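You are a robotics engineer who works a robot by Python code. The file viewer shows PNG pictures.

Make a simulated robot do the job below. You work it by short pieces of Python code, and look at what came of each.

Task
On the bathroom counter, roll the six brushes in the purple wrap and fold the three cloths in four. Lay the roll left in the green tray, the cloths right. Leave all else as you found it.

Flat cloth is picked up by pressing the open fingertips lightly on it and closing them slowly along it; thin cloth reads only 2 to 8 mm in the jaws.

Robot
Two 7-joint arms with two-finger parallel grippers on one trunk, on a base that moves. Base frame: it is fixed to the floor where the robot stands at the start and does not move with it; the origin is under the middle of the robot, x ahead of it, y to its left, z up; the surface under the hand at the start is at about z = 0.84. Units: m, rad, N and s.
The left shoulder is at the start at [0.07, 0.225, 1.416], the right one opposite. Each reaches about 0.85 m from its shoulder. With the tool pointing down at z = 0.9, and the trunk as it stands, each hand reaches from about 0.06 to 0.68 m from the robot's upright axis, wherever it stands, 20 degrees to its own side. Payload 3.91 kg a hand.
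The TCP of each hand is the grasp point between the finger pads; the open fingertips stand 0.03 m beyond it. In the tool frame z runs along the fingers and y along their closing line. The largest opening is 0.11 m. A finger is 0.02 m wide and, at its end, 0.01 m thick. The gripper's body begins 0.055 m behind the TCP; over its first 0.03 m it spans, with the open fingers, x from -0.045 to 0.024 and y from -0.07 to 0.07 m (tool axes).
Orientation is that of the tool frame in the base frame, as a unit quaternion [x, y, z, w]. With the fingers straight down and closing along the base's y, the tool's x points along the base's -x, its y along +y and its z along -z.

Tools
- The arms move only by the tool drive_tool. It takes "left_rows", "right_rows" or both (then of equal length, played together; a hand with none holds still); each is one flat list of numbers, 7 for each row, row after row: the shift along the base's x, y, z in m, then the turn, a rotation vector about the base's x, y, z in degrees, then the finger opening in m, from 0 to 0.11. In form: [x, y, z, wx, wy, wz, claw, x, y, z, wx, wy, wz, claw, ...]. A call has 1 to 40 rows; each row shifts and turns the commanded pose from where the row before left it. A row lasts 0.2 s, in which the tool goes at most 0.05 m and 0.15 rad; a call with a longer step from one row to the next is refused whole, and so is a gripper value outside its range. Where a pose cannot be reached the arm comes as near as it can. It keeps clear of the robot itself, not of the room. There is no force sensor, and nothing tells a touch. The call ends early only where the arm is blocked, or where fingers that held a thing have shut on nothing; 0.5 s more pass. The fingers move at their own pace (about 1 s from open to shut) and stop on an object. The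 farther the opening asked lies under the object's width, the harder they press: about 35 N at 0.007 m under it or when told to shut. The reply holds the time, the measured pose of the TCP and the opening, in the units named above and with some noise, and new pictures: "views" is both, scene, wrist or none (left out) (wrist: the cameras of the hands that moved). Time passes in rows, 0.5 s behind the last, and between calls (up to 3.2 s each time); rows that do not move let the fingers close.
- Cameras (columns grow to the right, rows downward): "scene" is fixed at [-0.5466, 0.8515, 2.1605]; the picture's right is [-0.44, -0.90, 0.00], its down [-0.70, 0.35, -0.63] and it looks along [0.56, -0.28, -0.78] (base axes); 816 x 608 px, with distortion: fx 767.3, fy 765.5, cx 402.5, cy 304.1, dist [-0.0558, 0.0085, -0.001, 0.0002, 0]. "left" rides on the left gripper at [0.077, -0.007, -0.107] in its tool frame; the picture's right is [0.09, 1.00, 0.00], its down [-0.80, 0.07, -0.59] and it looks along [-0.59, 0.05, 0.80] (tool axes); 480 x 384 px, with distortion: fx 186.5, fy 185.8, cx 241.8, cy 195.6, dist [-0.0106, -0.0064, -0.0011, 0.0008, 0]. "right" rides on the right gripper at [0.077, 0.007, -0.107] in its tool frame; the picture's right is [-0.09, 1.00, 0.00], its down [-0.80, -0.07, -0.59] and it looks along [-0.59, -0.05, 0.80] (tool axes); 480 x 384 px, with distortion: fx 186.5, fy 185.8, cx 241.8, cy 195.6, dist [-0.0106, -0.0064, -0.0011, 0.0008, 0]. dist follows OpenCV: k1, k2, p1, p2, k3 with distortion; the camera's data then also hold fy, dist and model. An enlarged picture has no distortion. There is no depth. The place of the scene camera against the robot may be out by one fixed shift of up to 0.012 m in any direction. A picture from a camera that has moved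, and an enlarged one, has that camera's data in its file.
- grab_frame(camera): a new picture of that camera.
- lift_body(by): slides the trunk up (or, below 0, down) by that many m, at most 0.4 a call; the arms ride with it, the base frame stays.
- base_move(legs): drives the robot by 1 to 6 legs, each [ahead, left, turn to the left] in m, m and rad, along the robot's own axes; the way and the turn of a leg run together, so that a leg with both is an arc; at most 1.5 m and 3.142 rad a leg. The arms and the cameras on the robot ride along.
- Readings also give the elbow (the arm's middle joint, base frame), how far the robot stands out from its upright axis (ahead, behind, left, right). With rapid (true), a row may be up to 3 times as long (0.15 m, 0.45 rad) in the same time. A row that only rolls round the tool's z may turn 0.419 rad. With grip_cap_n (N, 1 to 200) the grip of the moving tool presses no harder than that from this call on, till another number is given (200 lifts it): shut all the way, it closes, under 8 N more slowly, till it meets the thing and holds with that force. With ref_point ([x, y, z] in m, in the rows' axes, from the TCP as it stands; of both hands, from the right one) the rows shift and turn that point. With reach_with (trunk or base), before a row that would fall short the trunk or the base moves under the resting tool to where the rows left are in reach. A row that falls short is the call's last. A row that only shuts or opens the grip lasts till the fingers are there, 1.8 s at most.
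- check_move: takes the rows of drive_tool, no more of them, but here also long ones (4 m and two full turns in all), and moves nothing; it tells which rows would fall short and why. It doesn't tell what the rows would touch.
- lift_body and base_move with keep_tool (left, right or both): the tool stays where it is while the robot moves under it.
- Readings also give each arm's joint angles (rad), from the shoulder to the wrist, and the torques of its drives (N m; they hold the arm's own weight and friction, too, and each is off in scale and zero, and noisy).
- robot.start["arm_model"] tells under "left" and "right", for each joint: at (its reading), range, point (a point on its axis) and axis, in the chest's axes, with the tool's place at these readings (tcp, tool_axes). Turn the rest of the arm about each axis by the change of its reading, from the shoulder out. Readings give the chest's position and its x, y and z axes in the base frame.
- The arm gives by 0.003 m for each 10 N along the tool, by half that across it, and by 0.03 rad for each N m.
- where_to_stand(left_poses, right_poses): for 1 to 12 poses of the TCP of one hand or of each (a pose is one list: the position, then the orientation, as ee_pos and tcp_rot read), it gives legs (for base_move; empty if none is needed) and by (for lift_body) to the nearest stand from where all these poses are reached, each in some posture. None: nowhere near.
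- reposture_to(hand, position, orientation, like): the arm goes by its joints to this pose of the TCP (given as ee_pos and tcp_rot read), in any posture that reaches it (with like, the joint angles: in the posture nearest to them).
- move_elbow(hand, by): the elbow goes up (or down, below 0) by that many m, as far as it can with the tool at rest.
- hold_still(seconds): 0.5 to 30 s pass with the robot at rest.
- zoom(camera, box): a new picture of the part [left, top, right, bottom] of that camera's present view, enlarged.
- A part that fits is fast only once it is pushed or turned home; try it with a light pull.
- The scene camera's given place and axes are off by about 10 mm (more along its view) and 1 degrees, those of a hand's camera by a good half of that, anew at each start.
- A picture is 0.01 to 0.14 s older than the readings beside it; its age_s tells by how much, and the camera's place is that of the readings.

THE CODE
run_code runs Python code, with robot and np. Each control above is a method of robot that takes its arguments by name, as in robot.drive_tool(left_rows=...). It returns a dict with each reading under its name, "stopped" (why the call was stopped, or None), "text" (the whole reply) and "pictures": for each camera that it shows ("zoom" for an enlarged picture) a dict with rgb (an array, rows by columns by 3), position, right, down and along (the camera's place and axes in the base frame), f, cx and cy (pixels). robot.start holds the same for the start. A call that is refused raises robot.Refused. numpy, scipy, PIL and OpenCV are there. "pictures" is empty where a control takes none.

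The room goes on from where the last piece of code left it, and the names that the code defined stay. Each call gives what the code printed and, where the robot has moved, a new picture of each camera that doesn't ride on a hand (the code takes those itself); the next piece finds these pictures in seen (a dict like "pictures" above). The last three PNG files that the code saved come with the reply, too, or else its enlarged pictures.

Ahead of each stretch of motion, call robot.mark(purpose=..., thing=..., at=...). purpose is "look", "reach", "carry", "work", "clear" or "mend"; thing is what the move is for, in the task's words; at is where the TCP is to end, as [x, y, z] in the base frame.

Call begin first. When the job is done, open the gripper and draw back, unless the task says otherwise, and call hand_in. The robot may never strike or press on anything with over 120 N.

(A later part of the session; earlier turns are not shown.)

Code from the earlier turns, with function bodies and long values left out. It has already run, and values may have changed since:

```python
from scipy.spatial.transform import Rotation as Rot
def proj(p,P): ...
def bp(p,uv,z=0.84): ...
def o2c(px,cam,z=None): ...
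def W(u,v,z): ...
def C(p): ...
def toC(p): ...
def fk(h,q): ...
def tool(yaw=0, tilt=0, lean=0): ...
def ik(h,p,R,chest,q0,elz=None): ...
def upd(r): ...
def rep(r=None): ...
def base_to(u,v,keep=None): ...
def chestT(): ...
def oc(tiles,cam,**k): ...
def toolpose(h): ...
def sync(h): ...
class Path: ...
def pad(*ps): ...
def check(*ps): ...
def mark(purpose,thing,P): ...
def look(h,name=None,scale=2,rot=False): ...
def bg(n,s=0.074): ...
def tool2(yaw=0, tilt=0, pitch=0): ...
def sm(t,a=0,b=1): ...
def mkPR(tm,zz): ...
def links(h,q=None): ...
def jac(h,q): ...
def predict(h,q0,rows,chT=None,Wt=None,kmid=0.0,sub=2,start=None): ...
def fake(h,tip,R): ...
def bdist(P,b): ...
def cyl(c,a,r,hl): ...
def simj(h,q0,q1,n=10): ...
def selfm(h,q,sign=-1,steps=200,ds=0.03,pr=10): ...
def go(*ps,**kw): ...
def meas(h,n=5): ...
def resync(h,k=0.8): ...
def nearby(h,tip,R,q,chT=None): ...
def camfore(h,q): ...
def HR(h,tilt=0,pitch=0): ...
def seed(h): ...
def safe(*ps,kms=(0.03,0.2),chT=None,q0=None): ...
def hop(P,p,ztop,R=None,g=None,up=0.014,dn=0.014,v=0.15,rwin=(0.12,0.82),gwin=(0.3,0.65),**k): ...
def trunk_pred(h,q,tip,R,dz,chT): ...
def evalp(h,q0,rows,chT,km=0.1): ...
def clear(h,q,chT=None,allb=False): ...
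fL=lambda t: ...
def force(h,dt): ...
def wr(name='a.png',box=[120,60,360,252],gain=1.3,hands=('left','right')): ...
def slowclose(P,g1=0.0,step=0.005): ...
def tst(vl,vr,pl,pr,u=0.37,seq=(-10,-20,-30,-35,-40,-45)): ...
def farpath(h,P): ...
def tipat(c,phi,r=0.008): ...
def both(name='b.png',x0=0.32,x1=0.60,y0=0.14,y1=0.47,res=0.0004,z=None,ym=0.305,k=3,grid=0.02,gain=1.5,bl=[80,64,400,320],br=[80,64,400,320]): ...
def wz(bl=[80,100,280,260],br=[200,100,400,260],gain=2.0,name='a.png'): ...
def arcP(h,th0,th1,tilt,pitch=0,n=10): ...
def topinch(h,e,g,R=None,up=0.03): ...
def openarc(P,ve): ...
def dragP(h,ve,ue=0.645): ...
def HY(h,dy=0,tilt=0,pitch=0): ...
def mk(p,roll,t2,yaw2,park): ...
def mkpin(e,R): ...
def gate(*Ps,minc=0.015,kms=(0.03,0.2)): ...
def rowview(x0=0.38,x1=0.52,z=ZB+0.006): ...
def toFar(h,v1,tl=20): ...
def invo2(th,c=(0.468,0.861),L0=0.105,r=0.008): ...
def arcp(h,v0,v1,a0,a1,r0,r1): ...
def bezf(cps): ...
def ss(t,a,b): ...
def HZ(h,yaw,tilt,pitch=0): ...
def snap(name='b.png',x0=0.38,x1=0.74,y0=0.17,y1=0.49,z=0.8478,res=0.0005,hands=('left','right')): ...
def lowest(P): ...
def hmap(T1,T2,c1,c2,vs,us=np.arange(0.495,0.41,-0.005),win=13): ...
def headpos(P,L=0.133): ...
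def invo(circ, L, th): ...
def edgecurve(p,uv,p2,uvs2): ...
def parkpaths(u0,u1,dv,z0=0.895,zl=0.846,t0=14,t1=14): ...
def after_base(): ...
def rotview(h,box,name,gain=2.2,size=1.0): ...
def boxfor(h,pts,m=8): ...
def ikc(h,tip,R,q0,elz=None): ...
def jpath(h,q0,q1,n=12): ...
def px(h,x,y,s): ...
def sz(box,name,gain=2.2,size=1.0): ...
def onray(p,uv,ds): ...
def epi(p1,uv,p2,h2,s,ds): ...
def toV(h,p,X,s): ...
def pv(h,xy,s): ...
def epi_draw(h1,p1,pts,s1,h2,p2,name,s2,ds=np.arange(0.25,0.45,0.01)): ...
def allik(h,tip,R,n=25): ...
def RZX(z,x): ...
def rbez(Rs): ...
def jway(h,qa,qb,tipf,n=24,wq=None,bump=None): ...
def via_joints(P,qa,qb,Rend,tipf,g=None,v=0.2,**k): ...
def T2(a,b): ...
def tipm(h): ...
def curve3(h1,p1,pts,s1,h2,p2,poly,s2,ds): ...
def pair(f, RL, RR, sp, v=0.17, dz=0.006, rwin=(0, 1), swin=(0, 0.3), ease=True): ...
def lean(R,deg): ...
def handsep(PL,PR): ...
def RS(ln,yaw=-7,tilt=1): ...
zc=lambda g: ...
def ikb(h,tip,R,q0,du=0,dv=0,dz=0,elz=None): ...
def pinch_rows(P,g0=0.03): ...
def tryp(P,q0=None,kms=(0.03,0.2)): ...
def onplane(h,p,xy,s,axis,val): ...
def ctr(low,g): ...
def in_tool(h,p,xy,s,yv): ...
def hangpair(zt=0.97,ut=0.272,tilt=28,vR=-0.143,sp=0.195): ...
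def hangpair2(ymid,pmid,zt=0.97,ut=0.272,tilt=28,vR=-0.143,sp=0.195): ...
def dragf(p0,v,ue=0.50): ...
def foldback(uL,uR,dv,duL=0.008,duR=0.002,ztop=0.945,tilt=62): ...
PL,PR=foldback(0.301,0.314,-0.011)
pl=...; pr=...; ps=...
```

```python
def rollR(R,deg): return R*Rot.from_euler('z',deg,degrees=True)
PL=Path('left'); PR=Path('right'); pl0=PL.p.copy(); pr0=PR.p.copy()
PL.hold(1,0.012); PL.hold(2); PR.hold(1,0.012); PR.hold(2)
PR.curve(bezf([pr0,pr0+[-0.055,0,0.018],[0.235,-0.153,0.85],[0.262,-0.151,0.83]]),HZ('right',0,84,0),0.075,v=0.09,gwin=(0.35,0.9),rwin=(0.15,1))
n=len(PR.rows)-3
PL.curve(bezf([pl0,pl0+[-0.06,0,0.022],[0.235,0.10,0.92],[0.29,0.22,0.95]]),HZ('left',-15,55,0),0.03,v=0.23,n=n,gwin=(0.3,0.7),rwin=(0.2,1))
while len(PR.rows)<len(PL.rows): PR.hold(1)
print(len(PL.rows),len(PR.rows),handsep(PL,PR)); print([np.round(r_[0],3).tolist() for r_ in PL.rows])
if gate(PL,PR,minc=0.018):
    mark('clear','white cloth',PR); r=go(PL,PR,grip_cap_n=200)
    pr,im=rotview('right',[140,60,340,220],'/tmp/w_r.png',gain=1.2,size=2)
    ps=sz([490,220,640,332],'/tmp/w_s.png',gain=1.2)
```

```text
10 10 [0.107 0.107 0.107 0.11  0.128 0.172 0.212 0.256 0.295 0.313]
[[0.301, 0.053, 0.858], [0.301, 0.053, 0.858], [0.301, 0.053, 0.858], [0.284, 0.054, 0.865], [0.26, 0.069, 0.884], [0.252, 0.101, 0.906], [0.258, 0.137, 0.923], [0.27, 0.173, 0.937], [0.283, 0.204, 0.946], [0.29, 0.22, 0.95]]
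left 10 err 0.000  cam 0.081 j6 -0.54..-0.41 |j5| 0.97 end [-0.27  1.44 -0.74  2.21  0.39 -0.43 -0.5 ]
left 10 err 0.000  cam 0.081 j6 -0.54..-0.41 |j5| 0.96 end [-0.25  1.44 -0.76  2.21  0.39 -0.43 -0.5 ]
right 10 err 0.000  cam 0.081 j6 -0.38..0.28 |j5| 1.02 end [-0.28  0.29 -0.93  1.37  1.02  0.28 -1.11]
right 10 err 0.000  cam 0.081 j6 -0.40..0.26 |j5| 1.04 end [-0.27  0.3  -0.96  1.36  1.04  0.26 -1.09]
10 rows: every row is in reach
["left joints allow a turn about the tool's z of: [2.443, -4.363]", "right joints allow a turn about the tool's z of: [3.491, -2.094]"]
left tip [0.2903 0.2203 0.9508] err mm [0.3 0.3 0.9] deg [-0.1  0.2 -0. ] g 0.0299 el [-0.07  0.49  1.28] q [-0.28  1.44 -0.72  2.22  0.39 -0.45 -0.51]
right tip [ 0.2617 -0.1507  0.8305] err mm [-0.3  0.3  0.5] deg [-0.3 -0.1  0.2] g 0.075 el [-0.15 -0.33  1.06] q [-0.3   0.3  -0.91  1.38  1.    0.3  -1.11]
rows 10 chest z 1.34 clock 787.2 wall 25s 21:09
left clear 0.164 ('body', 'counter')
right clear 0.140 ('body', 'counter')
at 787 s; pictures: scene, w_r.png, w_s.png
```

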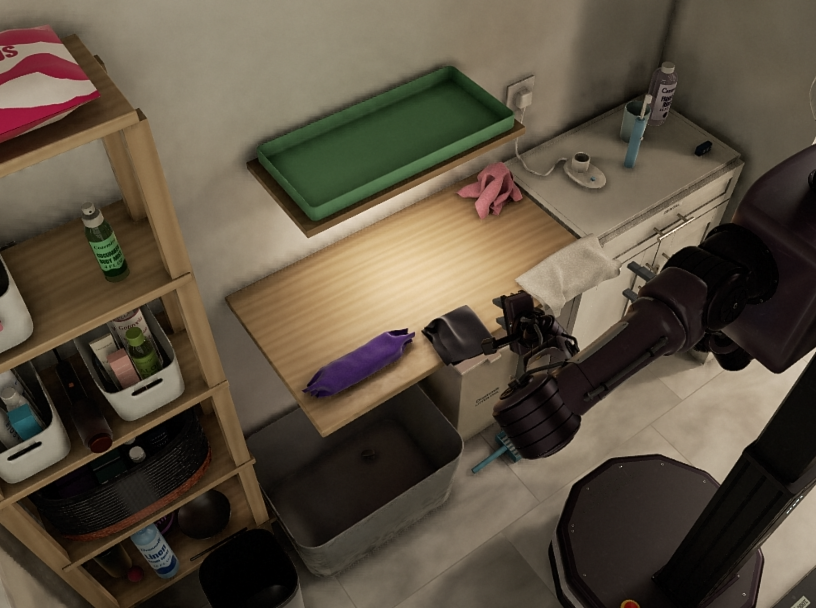

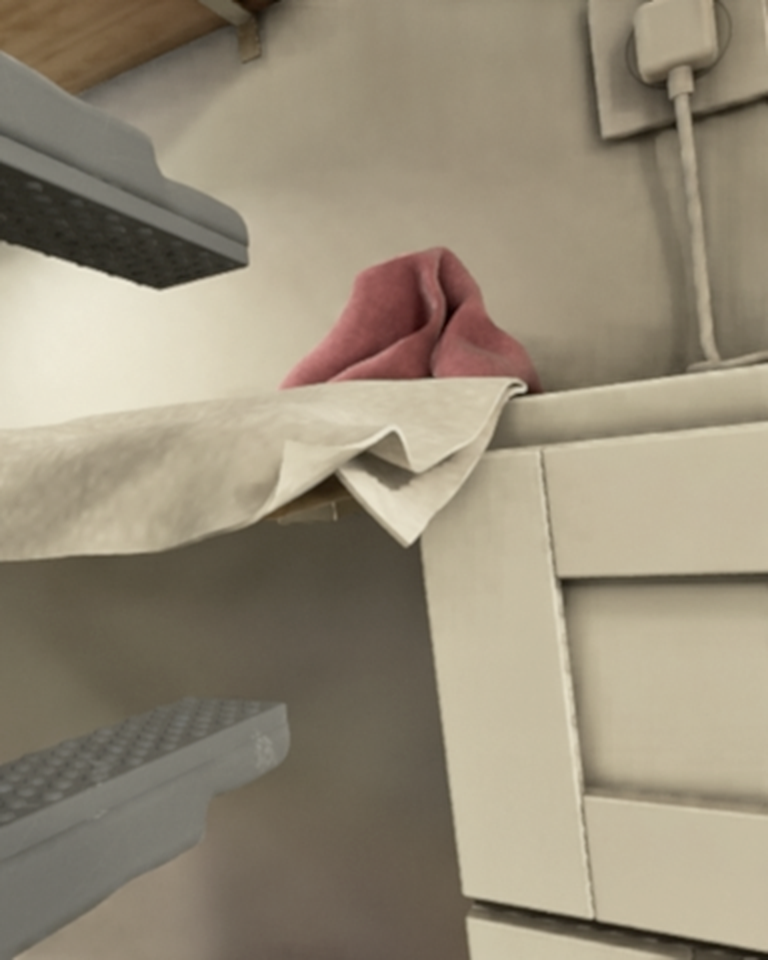

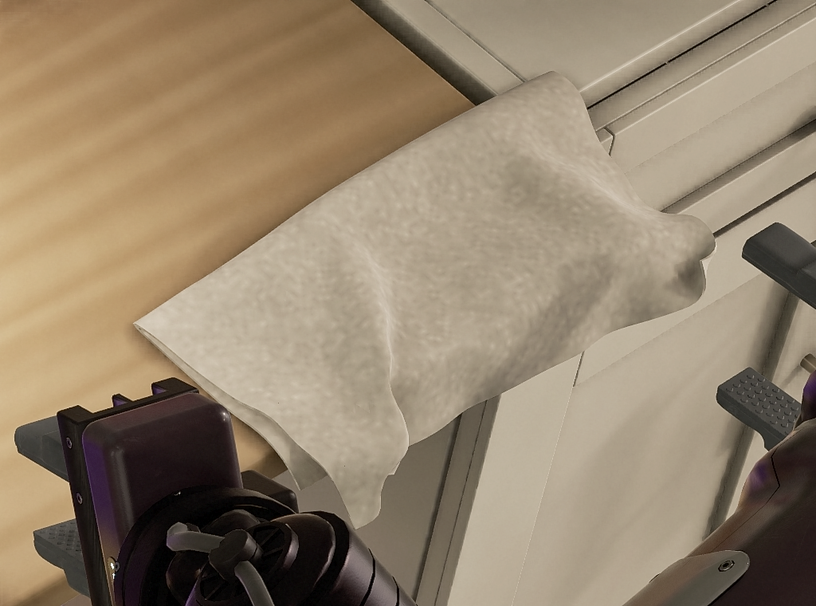

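```python
print(T2(('scene',ps,(705,262),1),('right',pr,(285,443),2)))
print(T2(('scene',ps,(715,240),1),('right',pr,(395,429),2)))
b=boxfor('left',[(0.25,0.09,0.81),(0.41,0.09,0.85),(0.25,0.0,0.81)],m=6); print(b)
pl,im=rotview('left',b,'/tmp/w_l.png',gain=1.2,size=2)
ps2=sz([585,240,645,285],'/tmp/w_s.png',gain=1.2)
pr2,im=rotview('right',[215,120,295,184],'/tmp/w_r.png',gain=1.2,size=2)
```

```text
(array([ 0.2865521 , -0.15209915,  0.83682244]), np.float64(1.1))
(array([ 0.29563496, -0.16943322,  0.83493972]), np.float64(6.4))
[146, 168, 254, 254]
at 787 s; pictures: w_l.png, w_s.png, w_r.png
```

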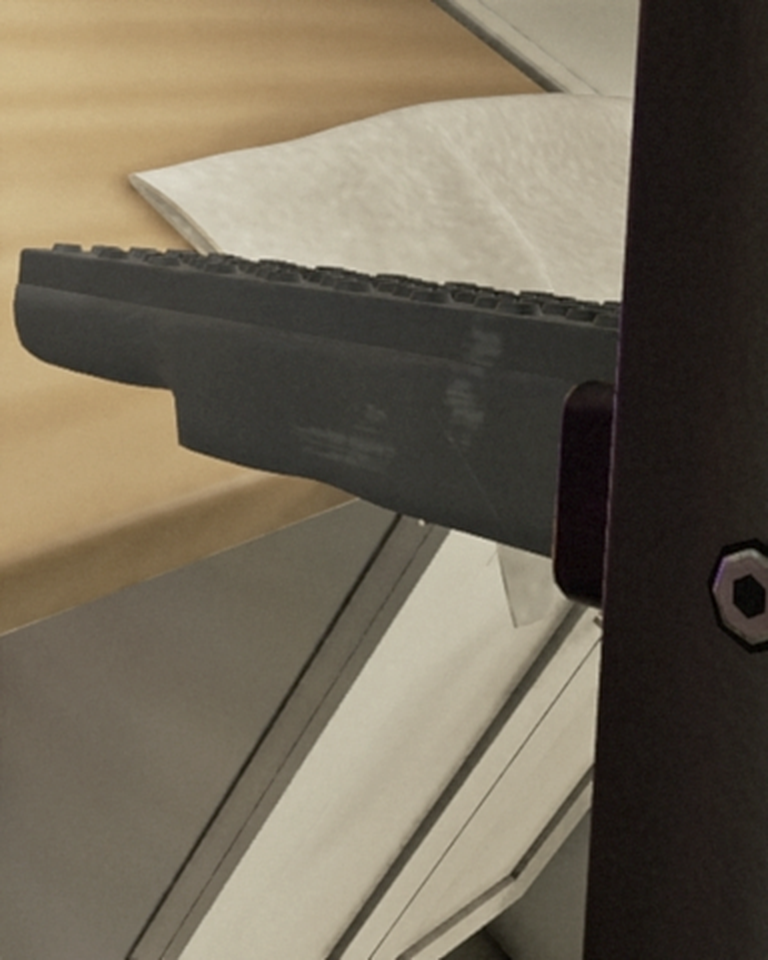

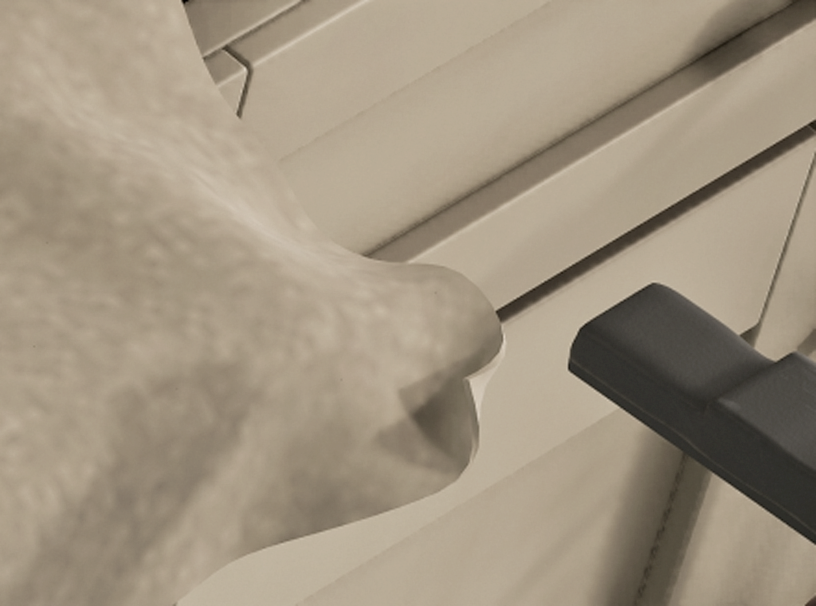

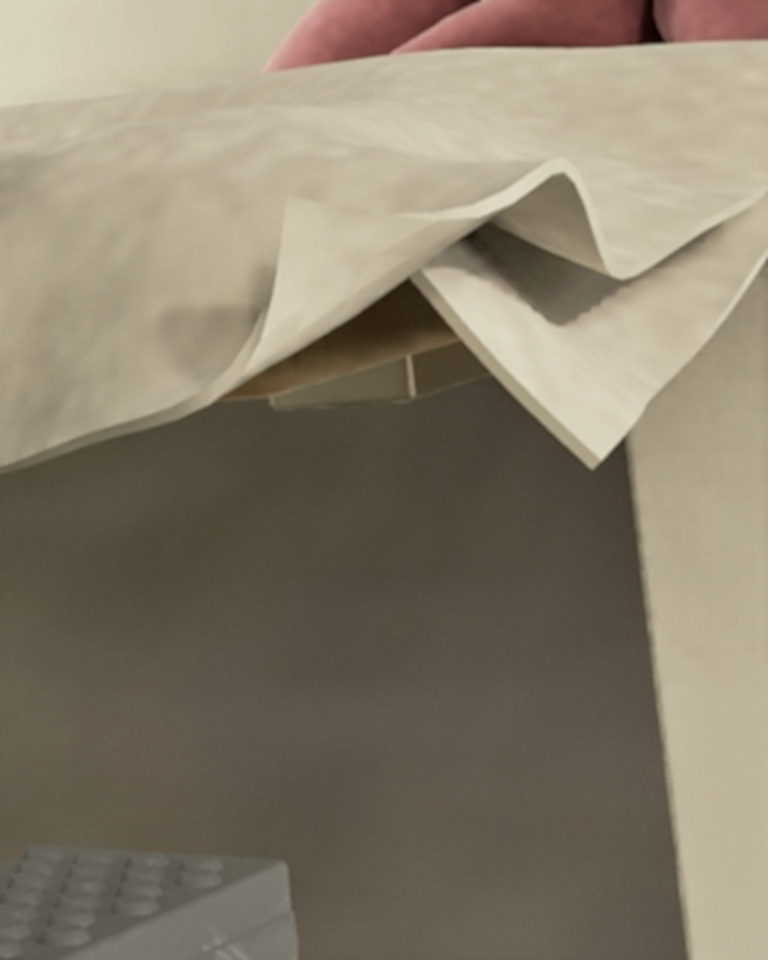

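```python
print(T2(('scene',ps,(357,528),1),('left',pl,(517,628),2)))
for xy in [(380,512),(397,473),(410,447),(465,410),(585,350),(660,318)]:
    print(xy,[np.round(C(bp(ps,xy,z)),3) for z in (0.81,0.82,0.83)])
for xy in [(0,560),(150,552),(250,527)]: print(xy,[np.round(onplane('right',pr,xy,2,2,z),3) for z in (0.81,0.815,0.82)])
```

```text
(array([0.27477726, 0.0542544 , 0.81772618]), np.float64(1.6))
(380, 512) [array([0.279, 0.036, 0.81 ]), array([0.274, 0.043, 0.82 ]), array([0.269, 0.049, 0.83 ])]
(397, 473) [array([0.29 , 0.016, 0.81 ]), array([0.285, 0.023, 0.82 ]), array([0.28, 0.03, 0.83])]
(410, 447) [array([0.298, 0.002, 0.81 ]), array([0.292, 0.009, 0.82 ]), array([0.287, 0.016, 0.83 ])]
(465, 410) [array([ 0.299, -0.031,  0.81 ]), array([ 0.294, -0.023,  0.82 ]), array([ 0.289, -0.016,  0.83 ])]
(585, 350) [array([ 0.294, -0.095,  0.81 ]), array([ 0.289, -0.088,  0.82 ]), array([ 0.283, -0.08 ,  0.83 ])]
(660, 318) [array([ 0.288, -0.134,  0.81 ]), array([ 0.283, -0.126,  0.82 ]), array([ 0.278, -0.119,  0.83 ])]
(0, 560) [array([ 0.337, -0.02 ,  0.81 ]), array([ 0.3  , -0.056,  0.815]), array([ 0.262, -0.093,  0.82 ])]
(150, 552) [array([ 0.336, -0.082,  0.81 ]), array([ 0.299, -0.107,  0.815]), array([ 0.262, -0.133,  0.82 ])]
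(250, 527) [array([ 0.385, -0.089,  0.81 ]), array([ 0.34 , -0.114,  0.815]), array([ 0.294, -0.138,  0.82 ])]
at 787 s; pictures: none, as the robot has not moved
```

```python
R2=HZ('right',0,84,0)
PR=Path('right')
PR.line([0.364,-0.152,0.83],R2,0.075,v=0.1)
for g,t in [(0.055,0.3),(0.038,0.6),(0.024,0.85),(0.014,1)]: PR._add(np.array([0.364,-0.152-0.004*t,0.83+0.0125*t]),R2,g)
def fold2(P,v0,v1,u0,u1,h=0.088,roll=160,z1=0.859,t1=80,zs=None):
    zs=P.p[2] if zs is None else zs
    def fp(t):
        a=np.pi*t; return np.array([u0+(u1-u0)*ss(t,0.2,0.9),v0+(v1-v0)*(1-np.cos(a))/2,zs+(z1-zs)*t+h*np.sin(a)**0.9])
    def fR(t): return rollR(HZ('right',0,84+(t1-84)*t,0),-roll*np.interp(t,[0,0.15,0.5,0.8,1],[0,0.17,0.62,0.9,1]))
    P.curve(fp,None,0.0,v=0.12,fR=fR,w=0.145); return P
import copy
Pt=copy.deepcopy(PR); fold2(Pt,-0.156,0.05,0.364,0.362); print(len(Pt.rows)); Q=tryp(Pt); print(np.round(np.array(Q)[::3],2)); print('cam dir mid',np.round(Pt.rows[-10][1].apply([1,0,0]),2),'end',np.round(Pt.rows[-1][1].apply([1,0,0]),2))
print(check(Pt)['text'][:400] if len(Pt.rows)<=40 else 'long')
```

```text
32
right 32 err 0.023 coun 0.035(body,r7) cam 0.081 j6 -1.48..0.28 |j5| 1.47 [ 0.79 -0.22 -2.5   0.85  1.08 -1.34 -2.94] el [ 0.12 -0.18  1.12]
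right 32 err 0.024 coun 0.035(body,r7) cam 0.081 j6 -1.48..0.29 |j5| 1.47 [ 0.82 -0.23 -2.53  0.88  1.02 -1.39 -2.86] el [ 0.12 -0.18  1.13]
[[-0.28  0.28 -0.9   1.37  0.98  0.29 -1.12]
 [-0.18  0.24 -0.85  1.3   0.9   0.25 -1.12]
 [-0.09  0.2  -0.82  1.22  0.84  0.22 -1.11]
 [-0.1   0.23 -0.82  1.28  0.84  0.2  -1.13]
 [-0.1   0.29 -0.87  1.39  0.87  0.11 -1.34]
 [-0.05  0.35 -0.99  1.52  0.96 -0.03 -1.81]
 [ 0.01  0.34 -1.09  1.57  1.03 -0.13 -2.3 ]
 [ 0.08  0.27 -1.17  1.55  1.11 -0.2  -2.78]
 [ 0.52  0.19 -1.79  1.36  1.47 -0.65 -3.  ]
 [ 0.96 -0.18 -2.57  1.09  1.47 -1.48 -2.87]
 [ 0.79 -0.21 -2.48  0.88  1.17 -1.33 -3.  ]]
cam dir mid [0.14 0.07 0.99] end [0.06 0.94 0.34]
32 rows: right hand would fall short: row 26, 27, 28, 29 (row 26: joint 5, 7 at its end (1 is at the shoulder); short by 0.017 m and 0.14 rad; another posture of the arm reaches the last pose; with reach_with the robot looks for a place from which the rows are in reach)
right hand would fall short: row 26, 27, 28, 29 (row 26: joint 5, 7 at its end (1 is at the shoulder); short by 0.017 m and 0.14 rad; another posture of the arm reaches the last pose; with reach_with the robot looks for a place from which the rows are in reach)
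at 787 s; pictures: scene
```

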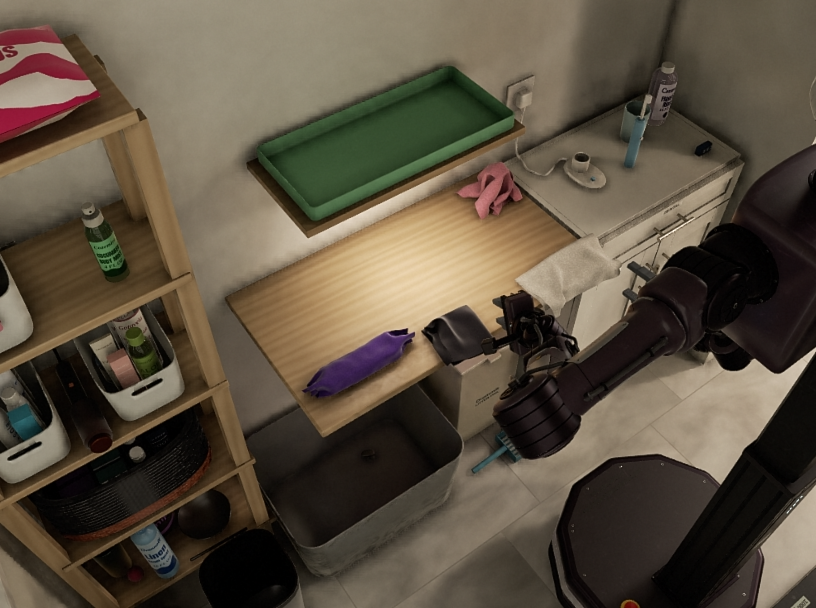

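```python
R2=rollR(HZ('right',0,84,0),180); R0=HZ('right',0,84,0)
PR=Path('right'); p0=PR.p.copy()
for k in range(1,9): PR._add(p0,rollR(R0,22.5*k),0.075)
PR.line([0.364,-0.152,0.83],R2,0.075,v=0.1)
for g,t in [(0.055,0.3),(0.038,0.6),(0.024,0.85),(0.014,1)]: PR._add(np.array([0.364,-0.152-0.004*t,0.83+0.0125*t]),R2,g)
def fold2(P,v0,v1,u0,u1,h=0.088,roll=160,z1=0.859,t1=80,zs=None):
    zs=P.p[2] if zs is None else zs
    def fp(t):
        a=np.pi*t; return np.array([u0+(u1-u0)*ss(t,0.2,0.9),v0+(v1-v0)*(1-np.cos(a))/2,zs+(z1-zs)*t+h*max(np.sin(a),0)**0.9])
    def fR(t): return rollR(HZ('right',0,84+(t1-84)*t,0),180-roll*np.interp(t,[0,0.15,0.5,0.8,1],[0,0.17,0.62,0.9,1]))
    P.curve(fp,None,0.0,v=0.12,fR=fR,w=0.145); return P
Pt=copy.deepcopy(PR); fold2(Pt,-0.156,0.05,0.364,0.362); print(len(Pt.rows)); Q=tryp(Pt); print(np.round(np.array(Q)[::4],2))
if gate(PR,minc=0.015):
    mark('reach','white cloth',PR); r=go(PR,grip_cap_n=200)
    ps=sz([490,220,640,332],'/tmp/w_s.png',gain=1.2)
    pr,im=rotview('right',[100,100,380,324],'/tmp/w_r.png',gain=1.2,size=2)
```

```text
40
right 40 err 0.000 coun 0.035(body,r15) cam 0.081 j6 0.05..0.55 |j5| 1.01 [ 0.05 -0.27 -0.97  0.89  1.01  0.15 -0.92] el [-0.05 -0.16  1.06]
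right 40 err 0.000 coun 0.035(body,r15) cam 0.081 j6 0.03..0.56 |j5| 1.01 [ 0.05 -0.27 -0.97  0.89  1.01  0.15 -0.92] el [-0.05 -0.16  1.06]
[[-0.34  0.25 -0.83  1.39  0.92  0.34 -0.78]
 [-0.51  0.07 -0.49  1.46  0.54  0.5   0.53]
 [-0.56 -0.1  -0.24  1.48  0.19  0.55  1.48]
 [-0.37 -0.12 -0.21  1.37  0.18  0.46  1.48]
 [-0.32 -0.13 -0.19  1.36  0.17  0.42  1.47]
 [-0.36 -0.09 -0.25  1.48  0.23  0.34  1.31]
 [-0.35  0.01 -0.46  1.62  0.45  0.19  0.78]
 [-0.27  0.05 -0.67  1.64  0.67  0.08  0.22]
 [-0.14 -0.01 -0.86  1.52  0.86  0.03 -0.33]
 [-0.02 -0.14 -0.99  1.23  0.99  0.05 -0.8 ]]
right 19 err 0.000 coun 0.035(body,r15) cam 0.081 j6 0.34..0.55 |j5| 0.93 end [-0.33 -0.11 -0.21  1.38  0.19  0.41  1.49]
right 19 err 0.000 coun 0.035(body,r15) cam 0.081 j6 0.34..0.56 |j5| 0.92 end [-0.33 -0.13 -0.19  1.38  0.17  0.41  1.47]
19 rows: every row is in reach
["right joints allow a turn about the tool's z of: [0.175, -5.411]"]
right tip [ 0.364 -0.156  0.843] err mm [-0.   0.   0.6] deg [-0.1  0.2 -0. ] g 0.0139 el [-0.16 -0.22  1.05] q [-0.34 -0.1  -0.22  1.4   0.2   0.4   1.5 ]
rows 19 chest z 1.3403 clock 791.9 wall 9s 21:11
right clear 0.039 ('body', 'counter')
at 792 s; pictures: scene, w_s.png, w_r.png
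```

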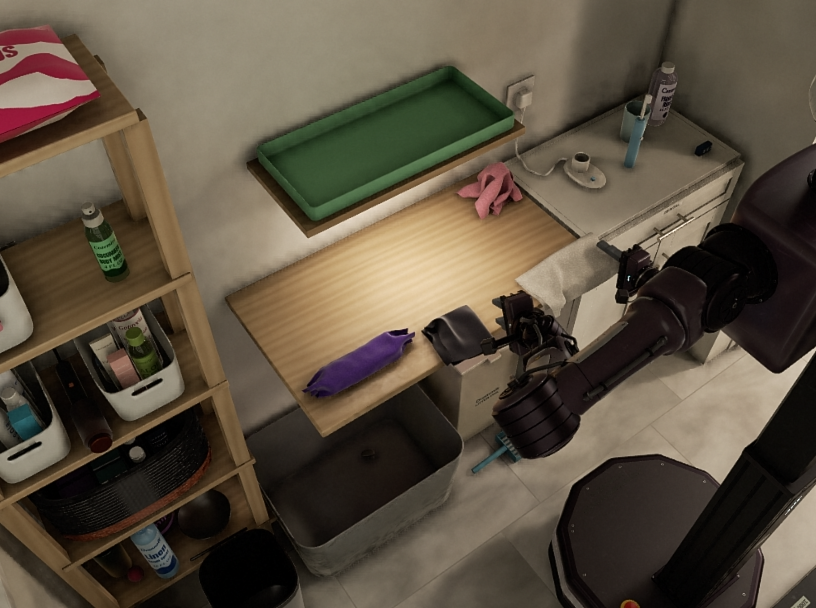

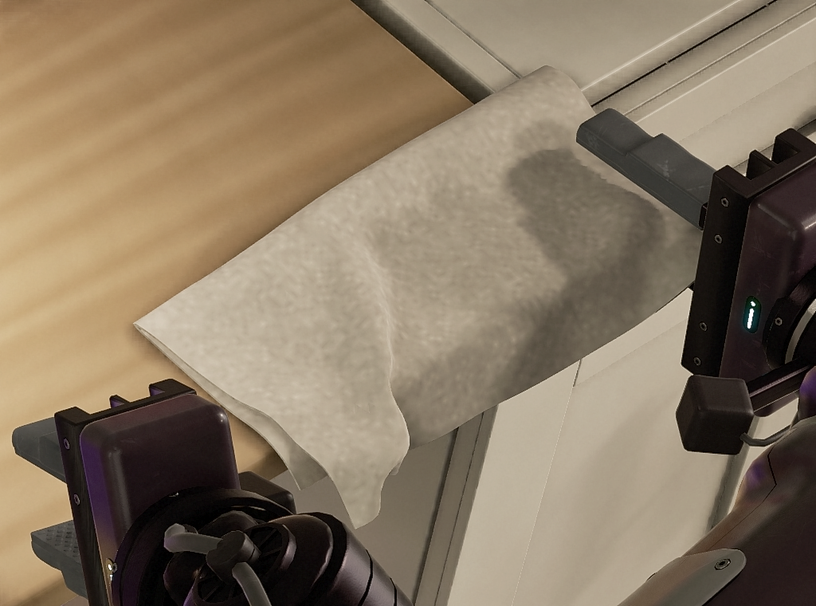

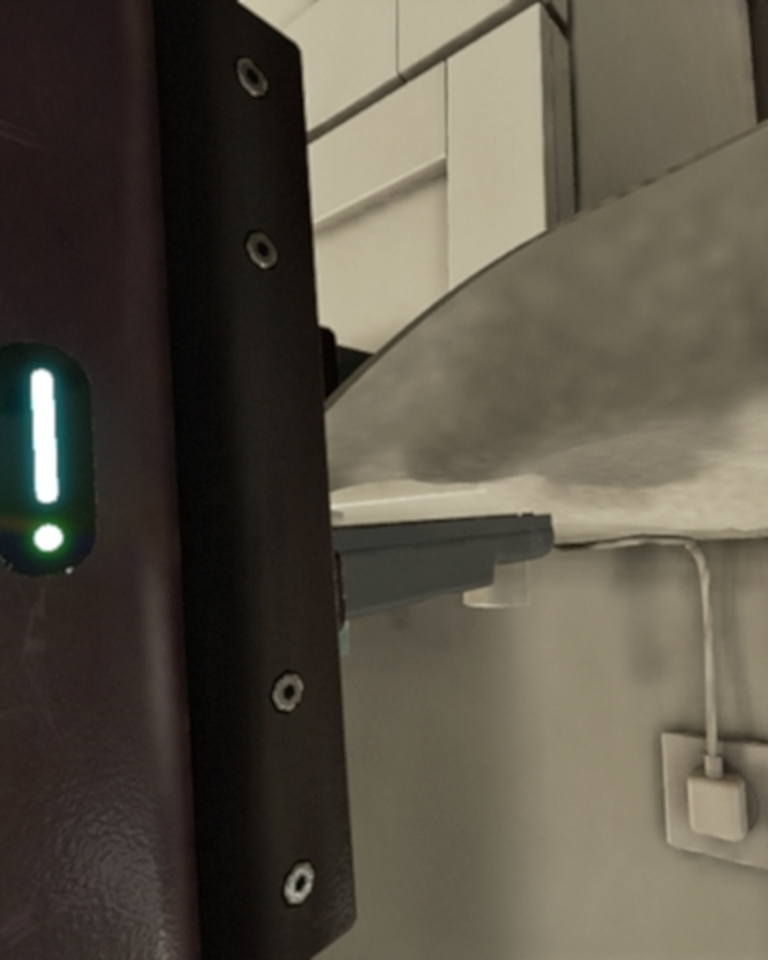

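```python
PR=Path('right'); PR.grip(0.0,1); r=go(PR,grip_cap_n=12)
PR=Path('right'); fold2(PR,-0.156,0.042,0.364,0.361,zs=0.8425)
PL=Path('left'); PL.hold(len(PR.rows)); print(handsep(PL,PR))
if gate(PR,minc=0.015):
    mark('work','white cloth',PR); r=go(PR)
    ps=sz([490,240,610,330],'/tmp/w_s.png',gain=1.2)
    b=boxfor('left',[(0.25,0.09,0.81),(0.41,0.09,0.85),(0.25,0.0,0.81),(0.41,-0.06,0.85)],m=6); print(b)
    pl,im=rotview('left',b,'/tmp/w_l.png',gain=1.2,size=2)
    pr,im=rotview('right',[100,40,380,264],'/tmp/w_r.png',gain=1.2,size=2)
```

```text
["right joints allow a turn about the tool's z of: [0.175, -5.411]"]
right tip [ 0.364  -0.1563  0.8426] err mm [-0.  -0.2  0.2] deg [ 0.1  0.1 -0.2] g 0.0033 el [-0.16 -0.22  1.05] q [-0.34 -0.1  -0.22  1.4   0.2   0.41  1.51]
rows 1 chest z 1.3403 clock 793.6 wall 7s 21:12
right clear 0.039 ('body', 'counter')
[0.266 0.263 0.259 0.256 0.255 0.254 0.25  0.238 0.227 0.218 0.202 0.186 0.168 0.149 0.135 0.127 0.122 0.119 0.123 0.12  0.12 ]
right 21 err 0.000 coun 0.039(body,r1) cam 0.081 j6 0.05..0.38 |j5| 1.01 end [ 0.04 -0.24 -0.98  0.93  1.01  0.14 -0.92]
right 21 err 0.000 coun 0.039(body,r1) cam 0.081 j6 0.02..0.38 |j5| 1.01 end [ 0.04 -0.24 -0.98  0.93  1.    0.14 -0.93]
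21 rows: right hand would fall short: row 21 (row 21: the arm would meet the robot's body; short by 0.011 m and 0.052 rad; another posture of the arm reaches the last pose; with reach_with the robot looks for a place from which the rows are in reach)
GATE CLOSED
at 794 s; pictures: scene
```

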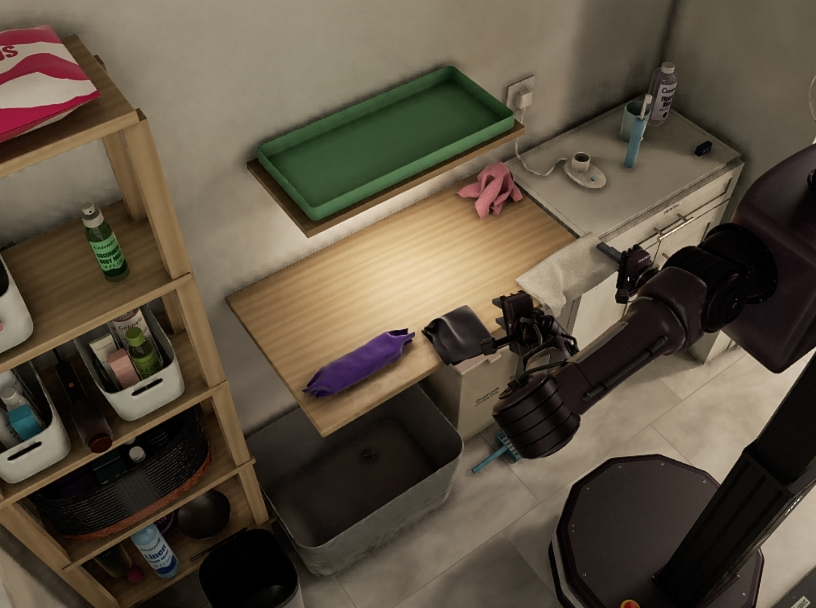

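```python
ok=None
for t1 in (79,78,77,76,74):
    PR=Path('right'); fold2(PR,-0.156,0.042,0.364,0.361,zs=0.8425,t1=t1,z1=0.858)
    tx=robot.check_move(right_rows=PR.flat())['text']; print(t1,tx[:120])
    if 'every row' in tx: ok=t1; break
if ok and gate(PR,minc=0.015):
    mark('work','white cloth',PR); r=go(PR)
    ps=sz([490,240,610,330],'/tmp/w_s.png',gain=1.2)
    b=boxfor('left',[(0.25,0.09,0.81),(0.41,0.09,0.85),(0.25,0.0,0.81),(0.41,-0.06,0.85)],m=6); print(b)
    pl,im=rotview('left',b,'/tmp/w_l.png',gain=1.2,size=2)
    pr,im=rotview('right',[100,40,380,264],'/tmp/w_r.png',gain=1.2,size=2)
```

```text
Traceback (most recent call last):
  File "code377", line 4, in <module>
    tx=robot.check_move(right_rows=PR.flat())['text']; print(t1,tx[:120])
       ~~~~~~~~~~~~~~~~^^^^^^^^^^^^^^^^^^^^^^
Refused: [-0.0013408123761763317, 0.0088764469558 is not a number from 0 to 0.11
at 794 s; pictures: none, as the robot has not moved
```

```python
ok=None
for t1 in (79,78,77,76,74):
    PR=Path('right'); fold2(PR,-0.156,0.042,0.364,0.361,zs=0.8425,t1=t1,z1=0.858)
    tx=check(PR)['text']
    if 'every row' in tx: ok=t1; break
print(ok)
if ok and gate(PR,minc=0.015):
    mark('work','white cloth',PR); r=go(PR)
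    ps=sz([490,240,610,330],'/tmp/w_s.png',gain=1.2)
    b=boxfor('left',[(0.25,0.09,0.81),(0.41,0.09,0.85),(0.25,0.0,0.81),(0.41,-0.06,0.85)],m=6); print(b)
    pl,im=rotview('left',b,'/tmp/w_l.png',gain=1.2,size=2)
    pr,im=rotview('right',[100,40,380,264],'/tmp/w_r.png',gain=1.2,size=2)
```

```text
21 rows: right hand would fall short: row 21 (row 21: the arm would meet the robot's body; short by 0.011 m and 0.052 rad; another posture of the arm reaches the last pose; with reach_with the robot looks for a place from which the rows are in reach)
21 rows: every row is in reach
78
right 21 err 0.000 coun 0.039(body,r1) cam 0.081 j6 0.01..0.38 |j5| 1.00 end [ 0.04 -0.22 -0.99  0.97  1.    0.08 -0.94]
right 21 err 0.000 coun 0.039(body,r1) cam 0.081 j6 -0.01..0.38 |j5| 1.01 end [ 0.04 -0.22 -0.99  0.97  1.    0.08 -0.94]
21 rows: every row is in reach
["right joints allow a turn about the tool's z of: [0.0, -3.316]"]
right tip [0.3608 0.0414 0.8574] err mm [-0.2 -0.7 -0.6] deg [-0.  -0.1  0.2] g 0.0033 el [ 0.04 -0.21  1.07] q [ 0.44 -0.1  -1.81  0.85  1.31 -0.65 -0.44]
rows 21 chest z 1.3398 clock 800.0 wall 26s 21:13
right clear 0.049 ('body', 'counter')
[149, 169, 256, 254]
at 800 s; pictures: scene, w_s.png, w_l.png, w_r.png
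```

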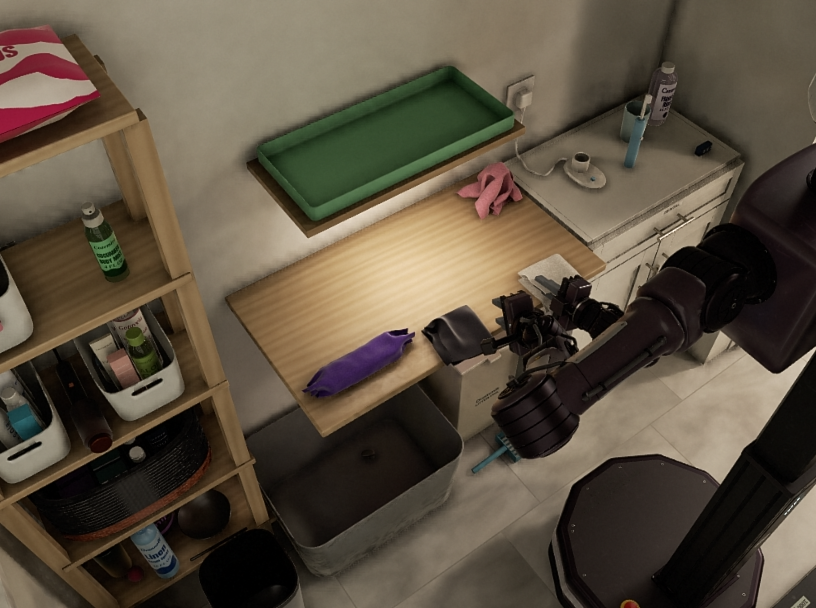

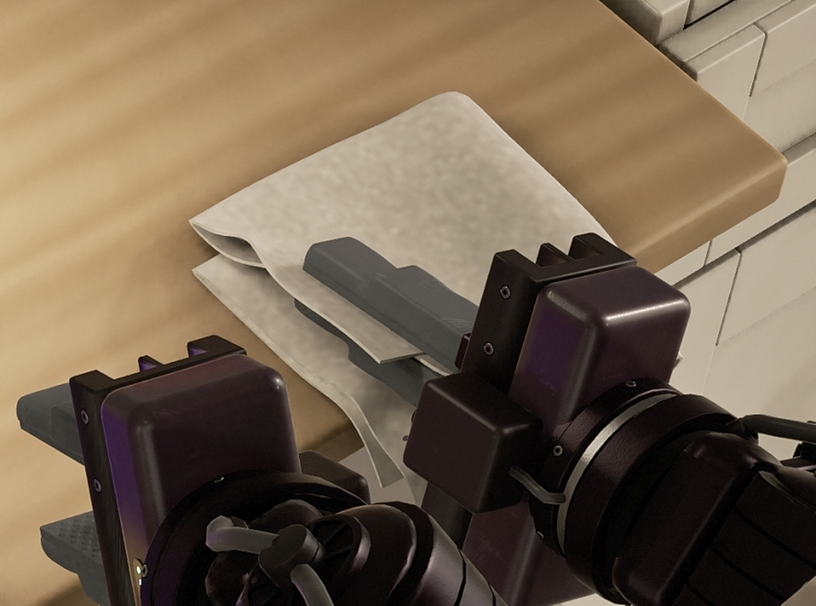

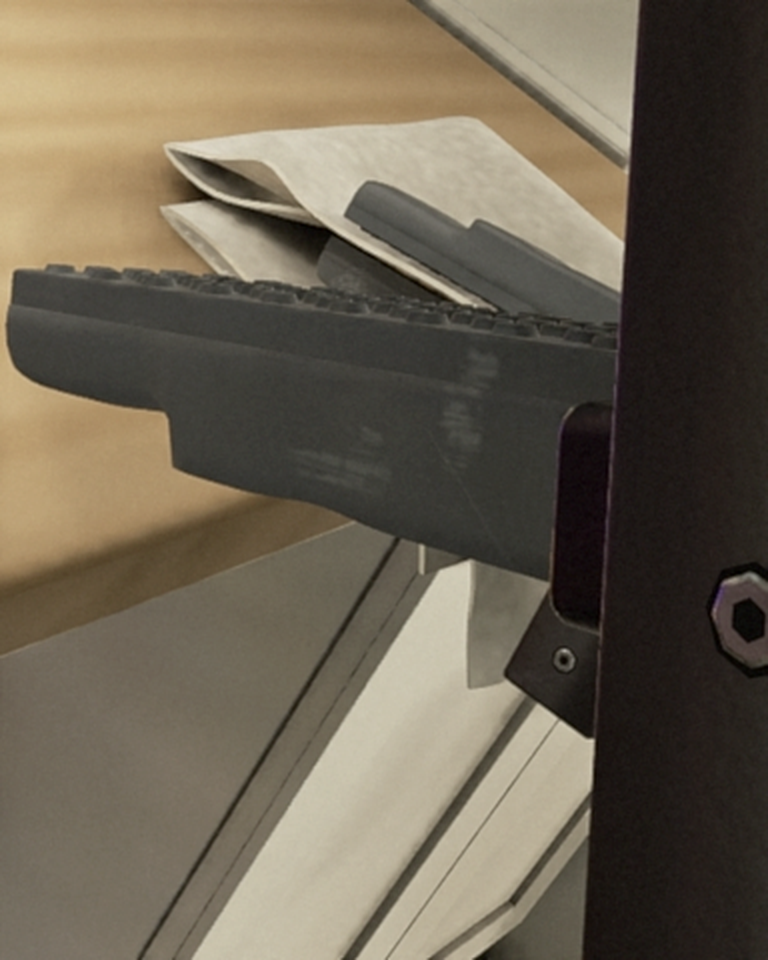

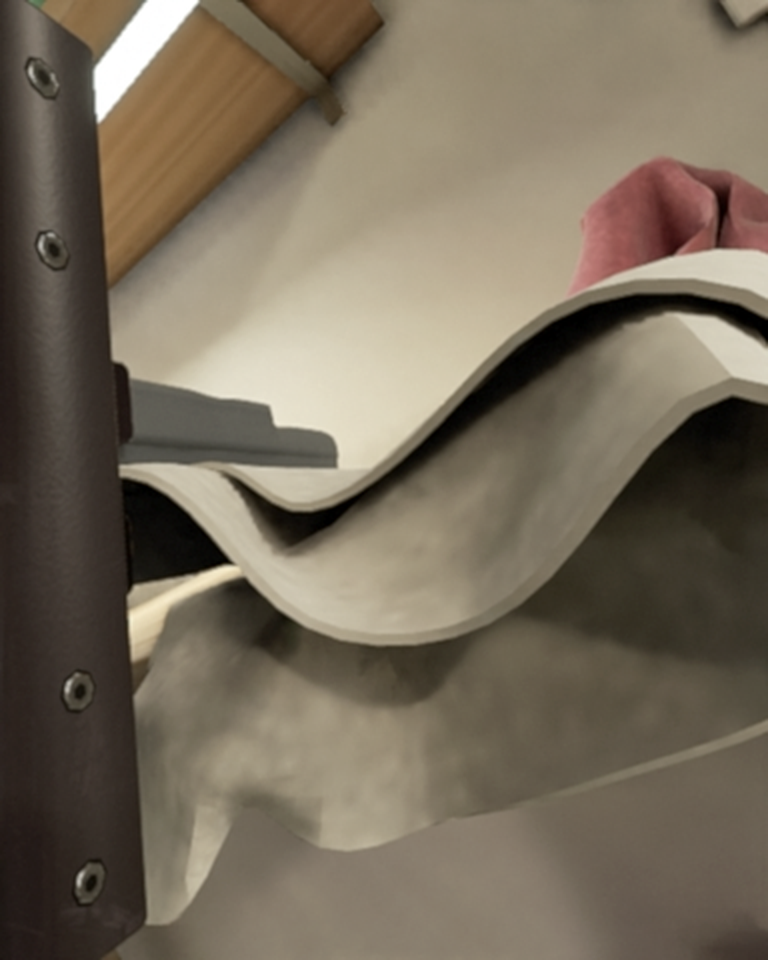

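```python
print('upper spine end',T2(('scene',ps,(190,221),1),('left',pl,(165,147),2)))
print('lower spine end',T2(('scene',ps,(192,270),1),('left',pl,(161,207),2)))
print('centre',T2(('scene',ps,(458,93),1),('left',pl,(472,118),2)))
print('top near corner',np.round(C(bp(ps,(381,362),0.876)),4),'fold near',np.round(C(bp(ps,(608,238),0.846)),4))
print('lower corner',T2(('scene',ps,(383,488),1),('left',pl,(420,574),2)))
```

```text
upper spine end (array([0.40809294, 0.05567375, 0.84643664]), np.float64(1.5))
lower spine end (array([0.39449213, 0.06546435, 0.84029831]), np.float64(1.3))
centre (array([ 0.39616246, -0.052241  ,  0.85439106]), np.float64(4.8))
top near corner [0.3062 0.0646 0.876 ] fold near [ 0.3195 -0.0543  0.846 ]
lower corner (array([0.29753249, 0.06226662, 0.81896288]), np.float64(2.1))
at 800 s; pictures: none, as the robot has not moved
```

```python
def RF(t,roll,yaw=0): return rollR(HZ('right',yaw,t,0),180-roll)
PR=Path('right'); p0=PR.p.copy()
PR.line([0.348,0.046,0.858],RF(77,162),v=0.04)
PR.hold(1,0.014); PR.hold(2)
p1=PR.p.copy()
PR.curve(bezf([p1,p1+[0,0.03,0.006],p1+[-0.005,0.05,0.02],p1+[-0.02,0.05,0.05]]),RF(68,150,6),0.016,v=0.07)
PL=Path('left'); PL.hold(len(PR.rows)); print(handsep(PL,PR))
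if gate(PR,minc=0.015):
    mark('clear','white cloth',PR); r=go(PR,grip_cap_n=200)
    ps=sz([490,240,610,330],'/tmp/w_s.png',gain=1.2)
    pr,im=rotview('right',[100,40,380,264],'/tmp/w_r.png',gain=1.2,size=2)
```

```text
[0.118 0.116 0.115 0.115 0.115 0.115 0.111 0.102 0.094 0.088 0.077 0.063 0.056 0.053]
right 14 err 0.000 coun 0.050(body,r1) cam 0.081 j6 -0.70..-0.61 |j5| 1.32 end [ 0.37 -0.06 -1.61  1.24  1.24 -0.7  -0.65]
right 14 err 0.000 coun 0.050(body,r1) cam 0.081 j6 -0.59..-0.25 |j5| 1.29 end [ 0.05 -0.15 -1.19  1.3   1.05 -0.32 -0.95]
14 rows: every row is in reach
["right joints allow a turn about the tool's z of: [2.443, -5.236]"]
right tip [0.3284 0.0955 0.908 ] err mm [ 0.4 -0.6 -0. ] deg [-0.   0.   0.2] g 0.0169 el [ 0.07 -0.23  1.08] q [ 0.53 -0.05 -1.83  1.25  1.3  -0.9  -0.5 ]
rows 14 chest z 1.3397 clock 804.8 wall 17s 21:14
right clear 0.101 ('body', 'counter')
at 805 s; pictures: scene, w_s.png, w_r.png
```

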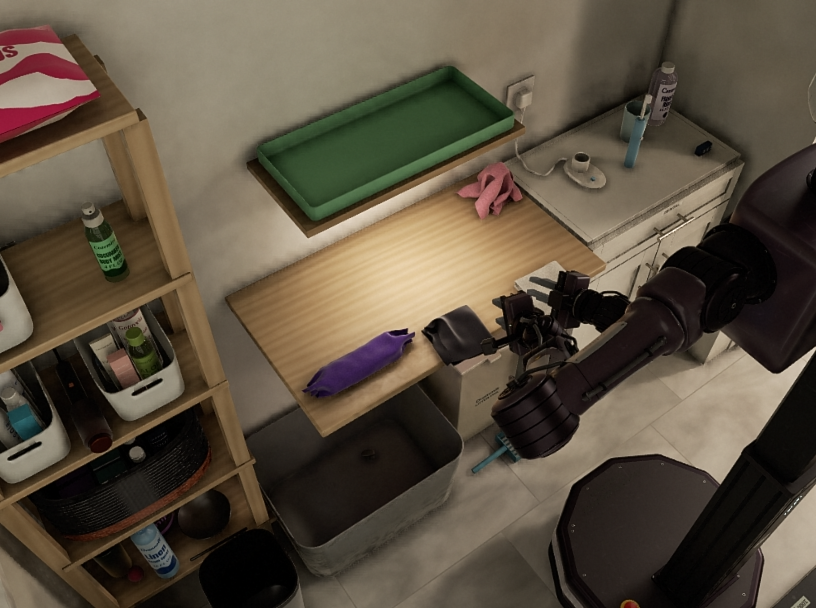

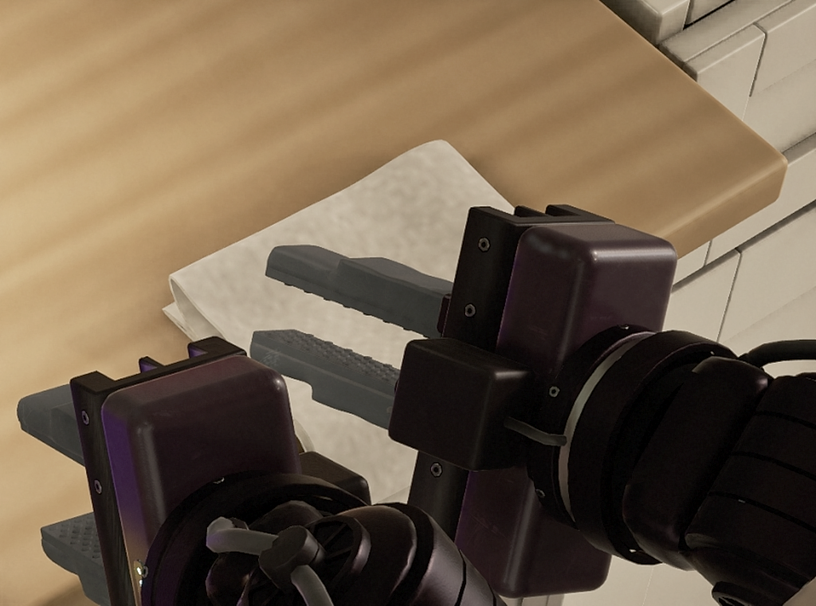

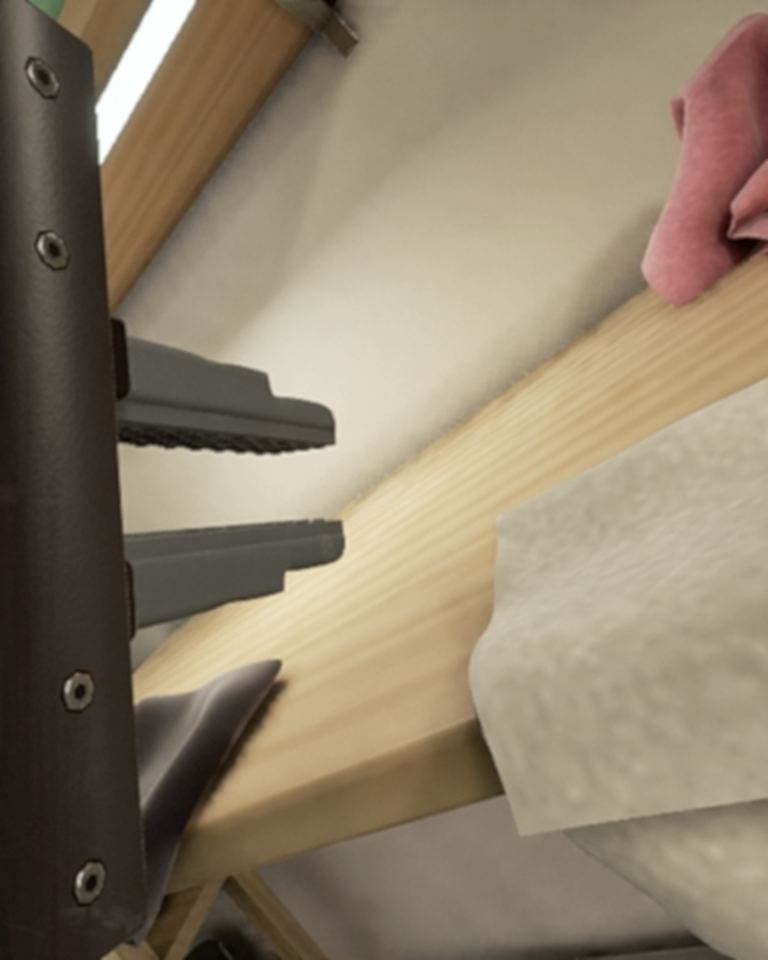

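```python
PL=Path('left'); PR=Path('right')
PR.curve(bezf([PR.p.copy(),[0.35,0.03,0.94],[0.42,-0.10,0.92]]),HZ('right',0,42,0),0.03,v=0.16)
PL.curve(bezf([PL.p.copy(),[0.25,0.20,0.93],[0.235,0.08,0.85],[0.245,0.03,0.835]]),HZ('left',0,78,0),0.07,v=0.16)
while len(PR.rows)<len(PL.rows): PR.hold(1)
while len(PL.rows)<len(PR.rows): PL.hold(1)
print(len(PL.rows),len(PR.rows),handsep(PL,PR))
if gate(PL,PR,minc=0.018):
    mark('reach','white cloth',PL); r=go(PL,PR,grip_cap_n=200)
    ps=sz([490,240,610,330],'/tmp/w_s.png',gain=1.2)
    pl,im=rotview('left',[120,60,360,252],'/tmp/w_l.png',gain=1.2,size=2)
```

```text
9 9 [0.056 0.054 0.056 0.058 0.061 0.076 0.096 0.112 0.12 ]
left 9 err 0.000  cam 0.081 j6 -0.43..0.12 |j5| 1.09 end [-0.27  0.25 -1.06  1.44  1.09  0.12 -1.2 ]
left 9 err 0.000  cam 0.081 j6 -0.44..0.13 |j5| 1.07 end [-0.28  0.25 -1.04  1.44  1.07  0.13 -1.21]
right 9 err 0.000  cam 0.078 j6 -1.17..-0.93 |j5| 1.26 end [ 0.37  0.43 -0.94  1.73  0.14 -1.17 -0.71]
right 9 err 0.000  cam 0.078 j6 -1.17..-0.88 |j5| 1.26 end [ 0.37  0.43 -0.94  1.73  0.14 -1.17 -0.71]
9 rows: every row is in reach
["left joints allow a turn about the tool's z of: [1.92, -3.491]", "right joints allow a turn about the tool's z of: [2.094, -4.538]"]
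left tip [0.2455 0.0298 0.8355] err mm [ 0.5 -0.2  0.6] deg [-0.1  0.1 -0. ] g 0.0695 el [-0.14  0.25  1.05] q [-0.26  0.26 -1.07  1.44  1.1   0.11 -1.2 ]
right tip [ 0.421  -0.1006  0.9199] err mm [ 1.  -0.7 -0.1] deg [ 0.1 -0.   0.1] g 0.0299 el [ 0.04 -0.37  1.09] q [ 0.37  0.44 -0.94  1.74  0.13 -1.16 -0.69]
rows 9 chest z 1.3408 clock 807.9 wall 6s 21:14
left clear 0.155 ('body', 'counter')
right clear 0.098 ('body', 'counter')
at 808 s; pictures: scene, w_s.png, w_l.png
```

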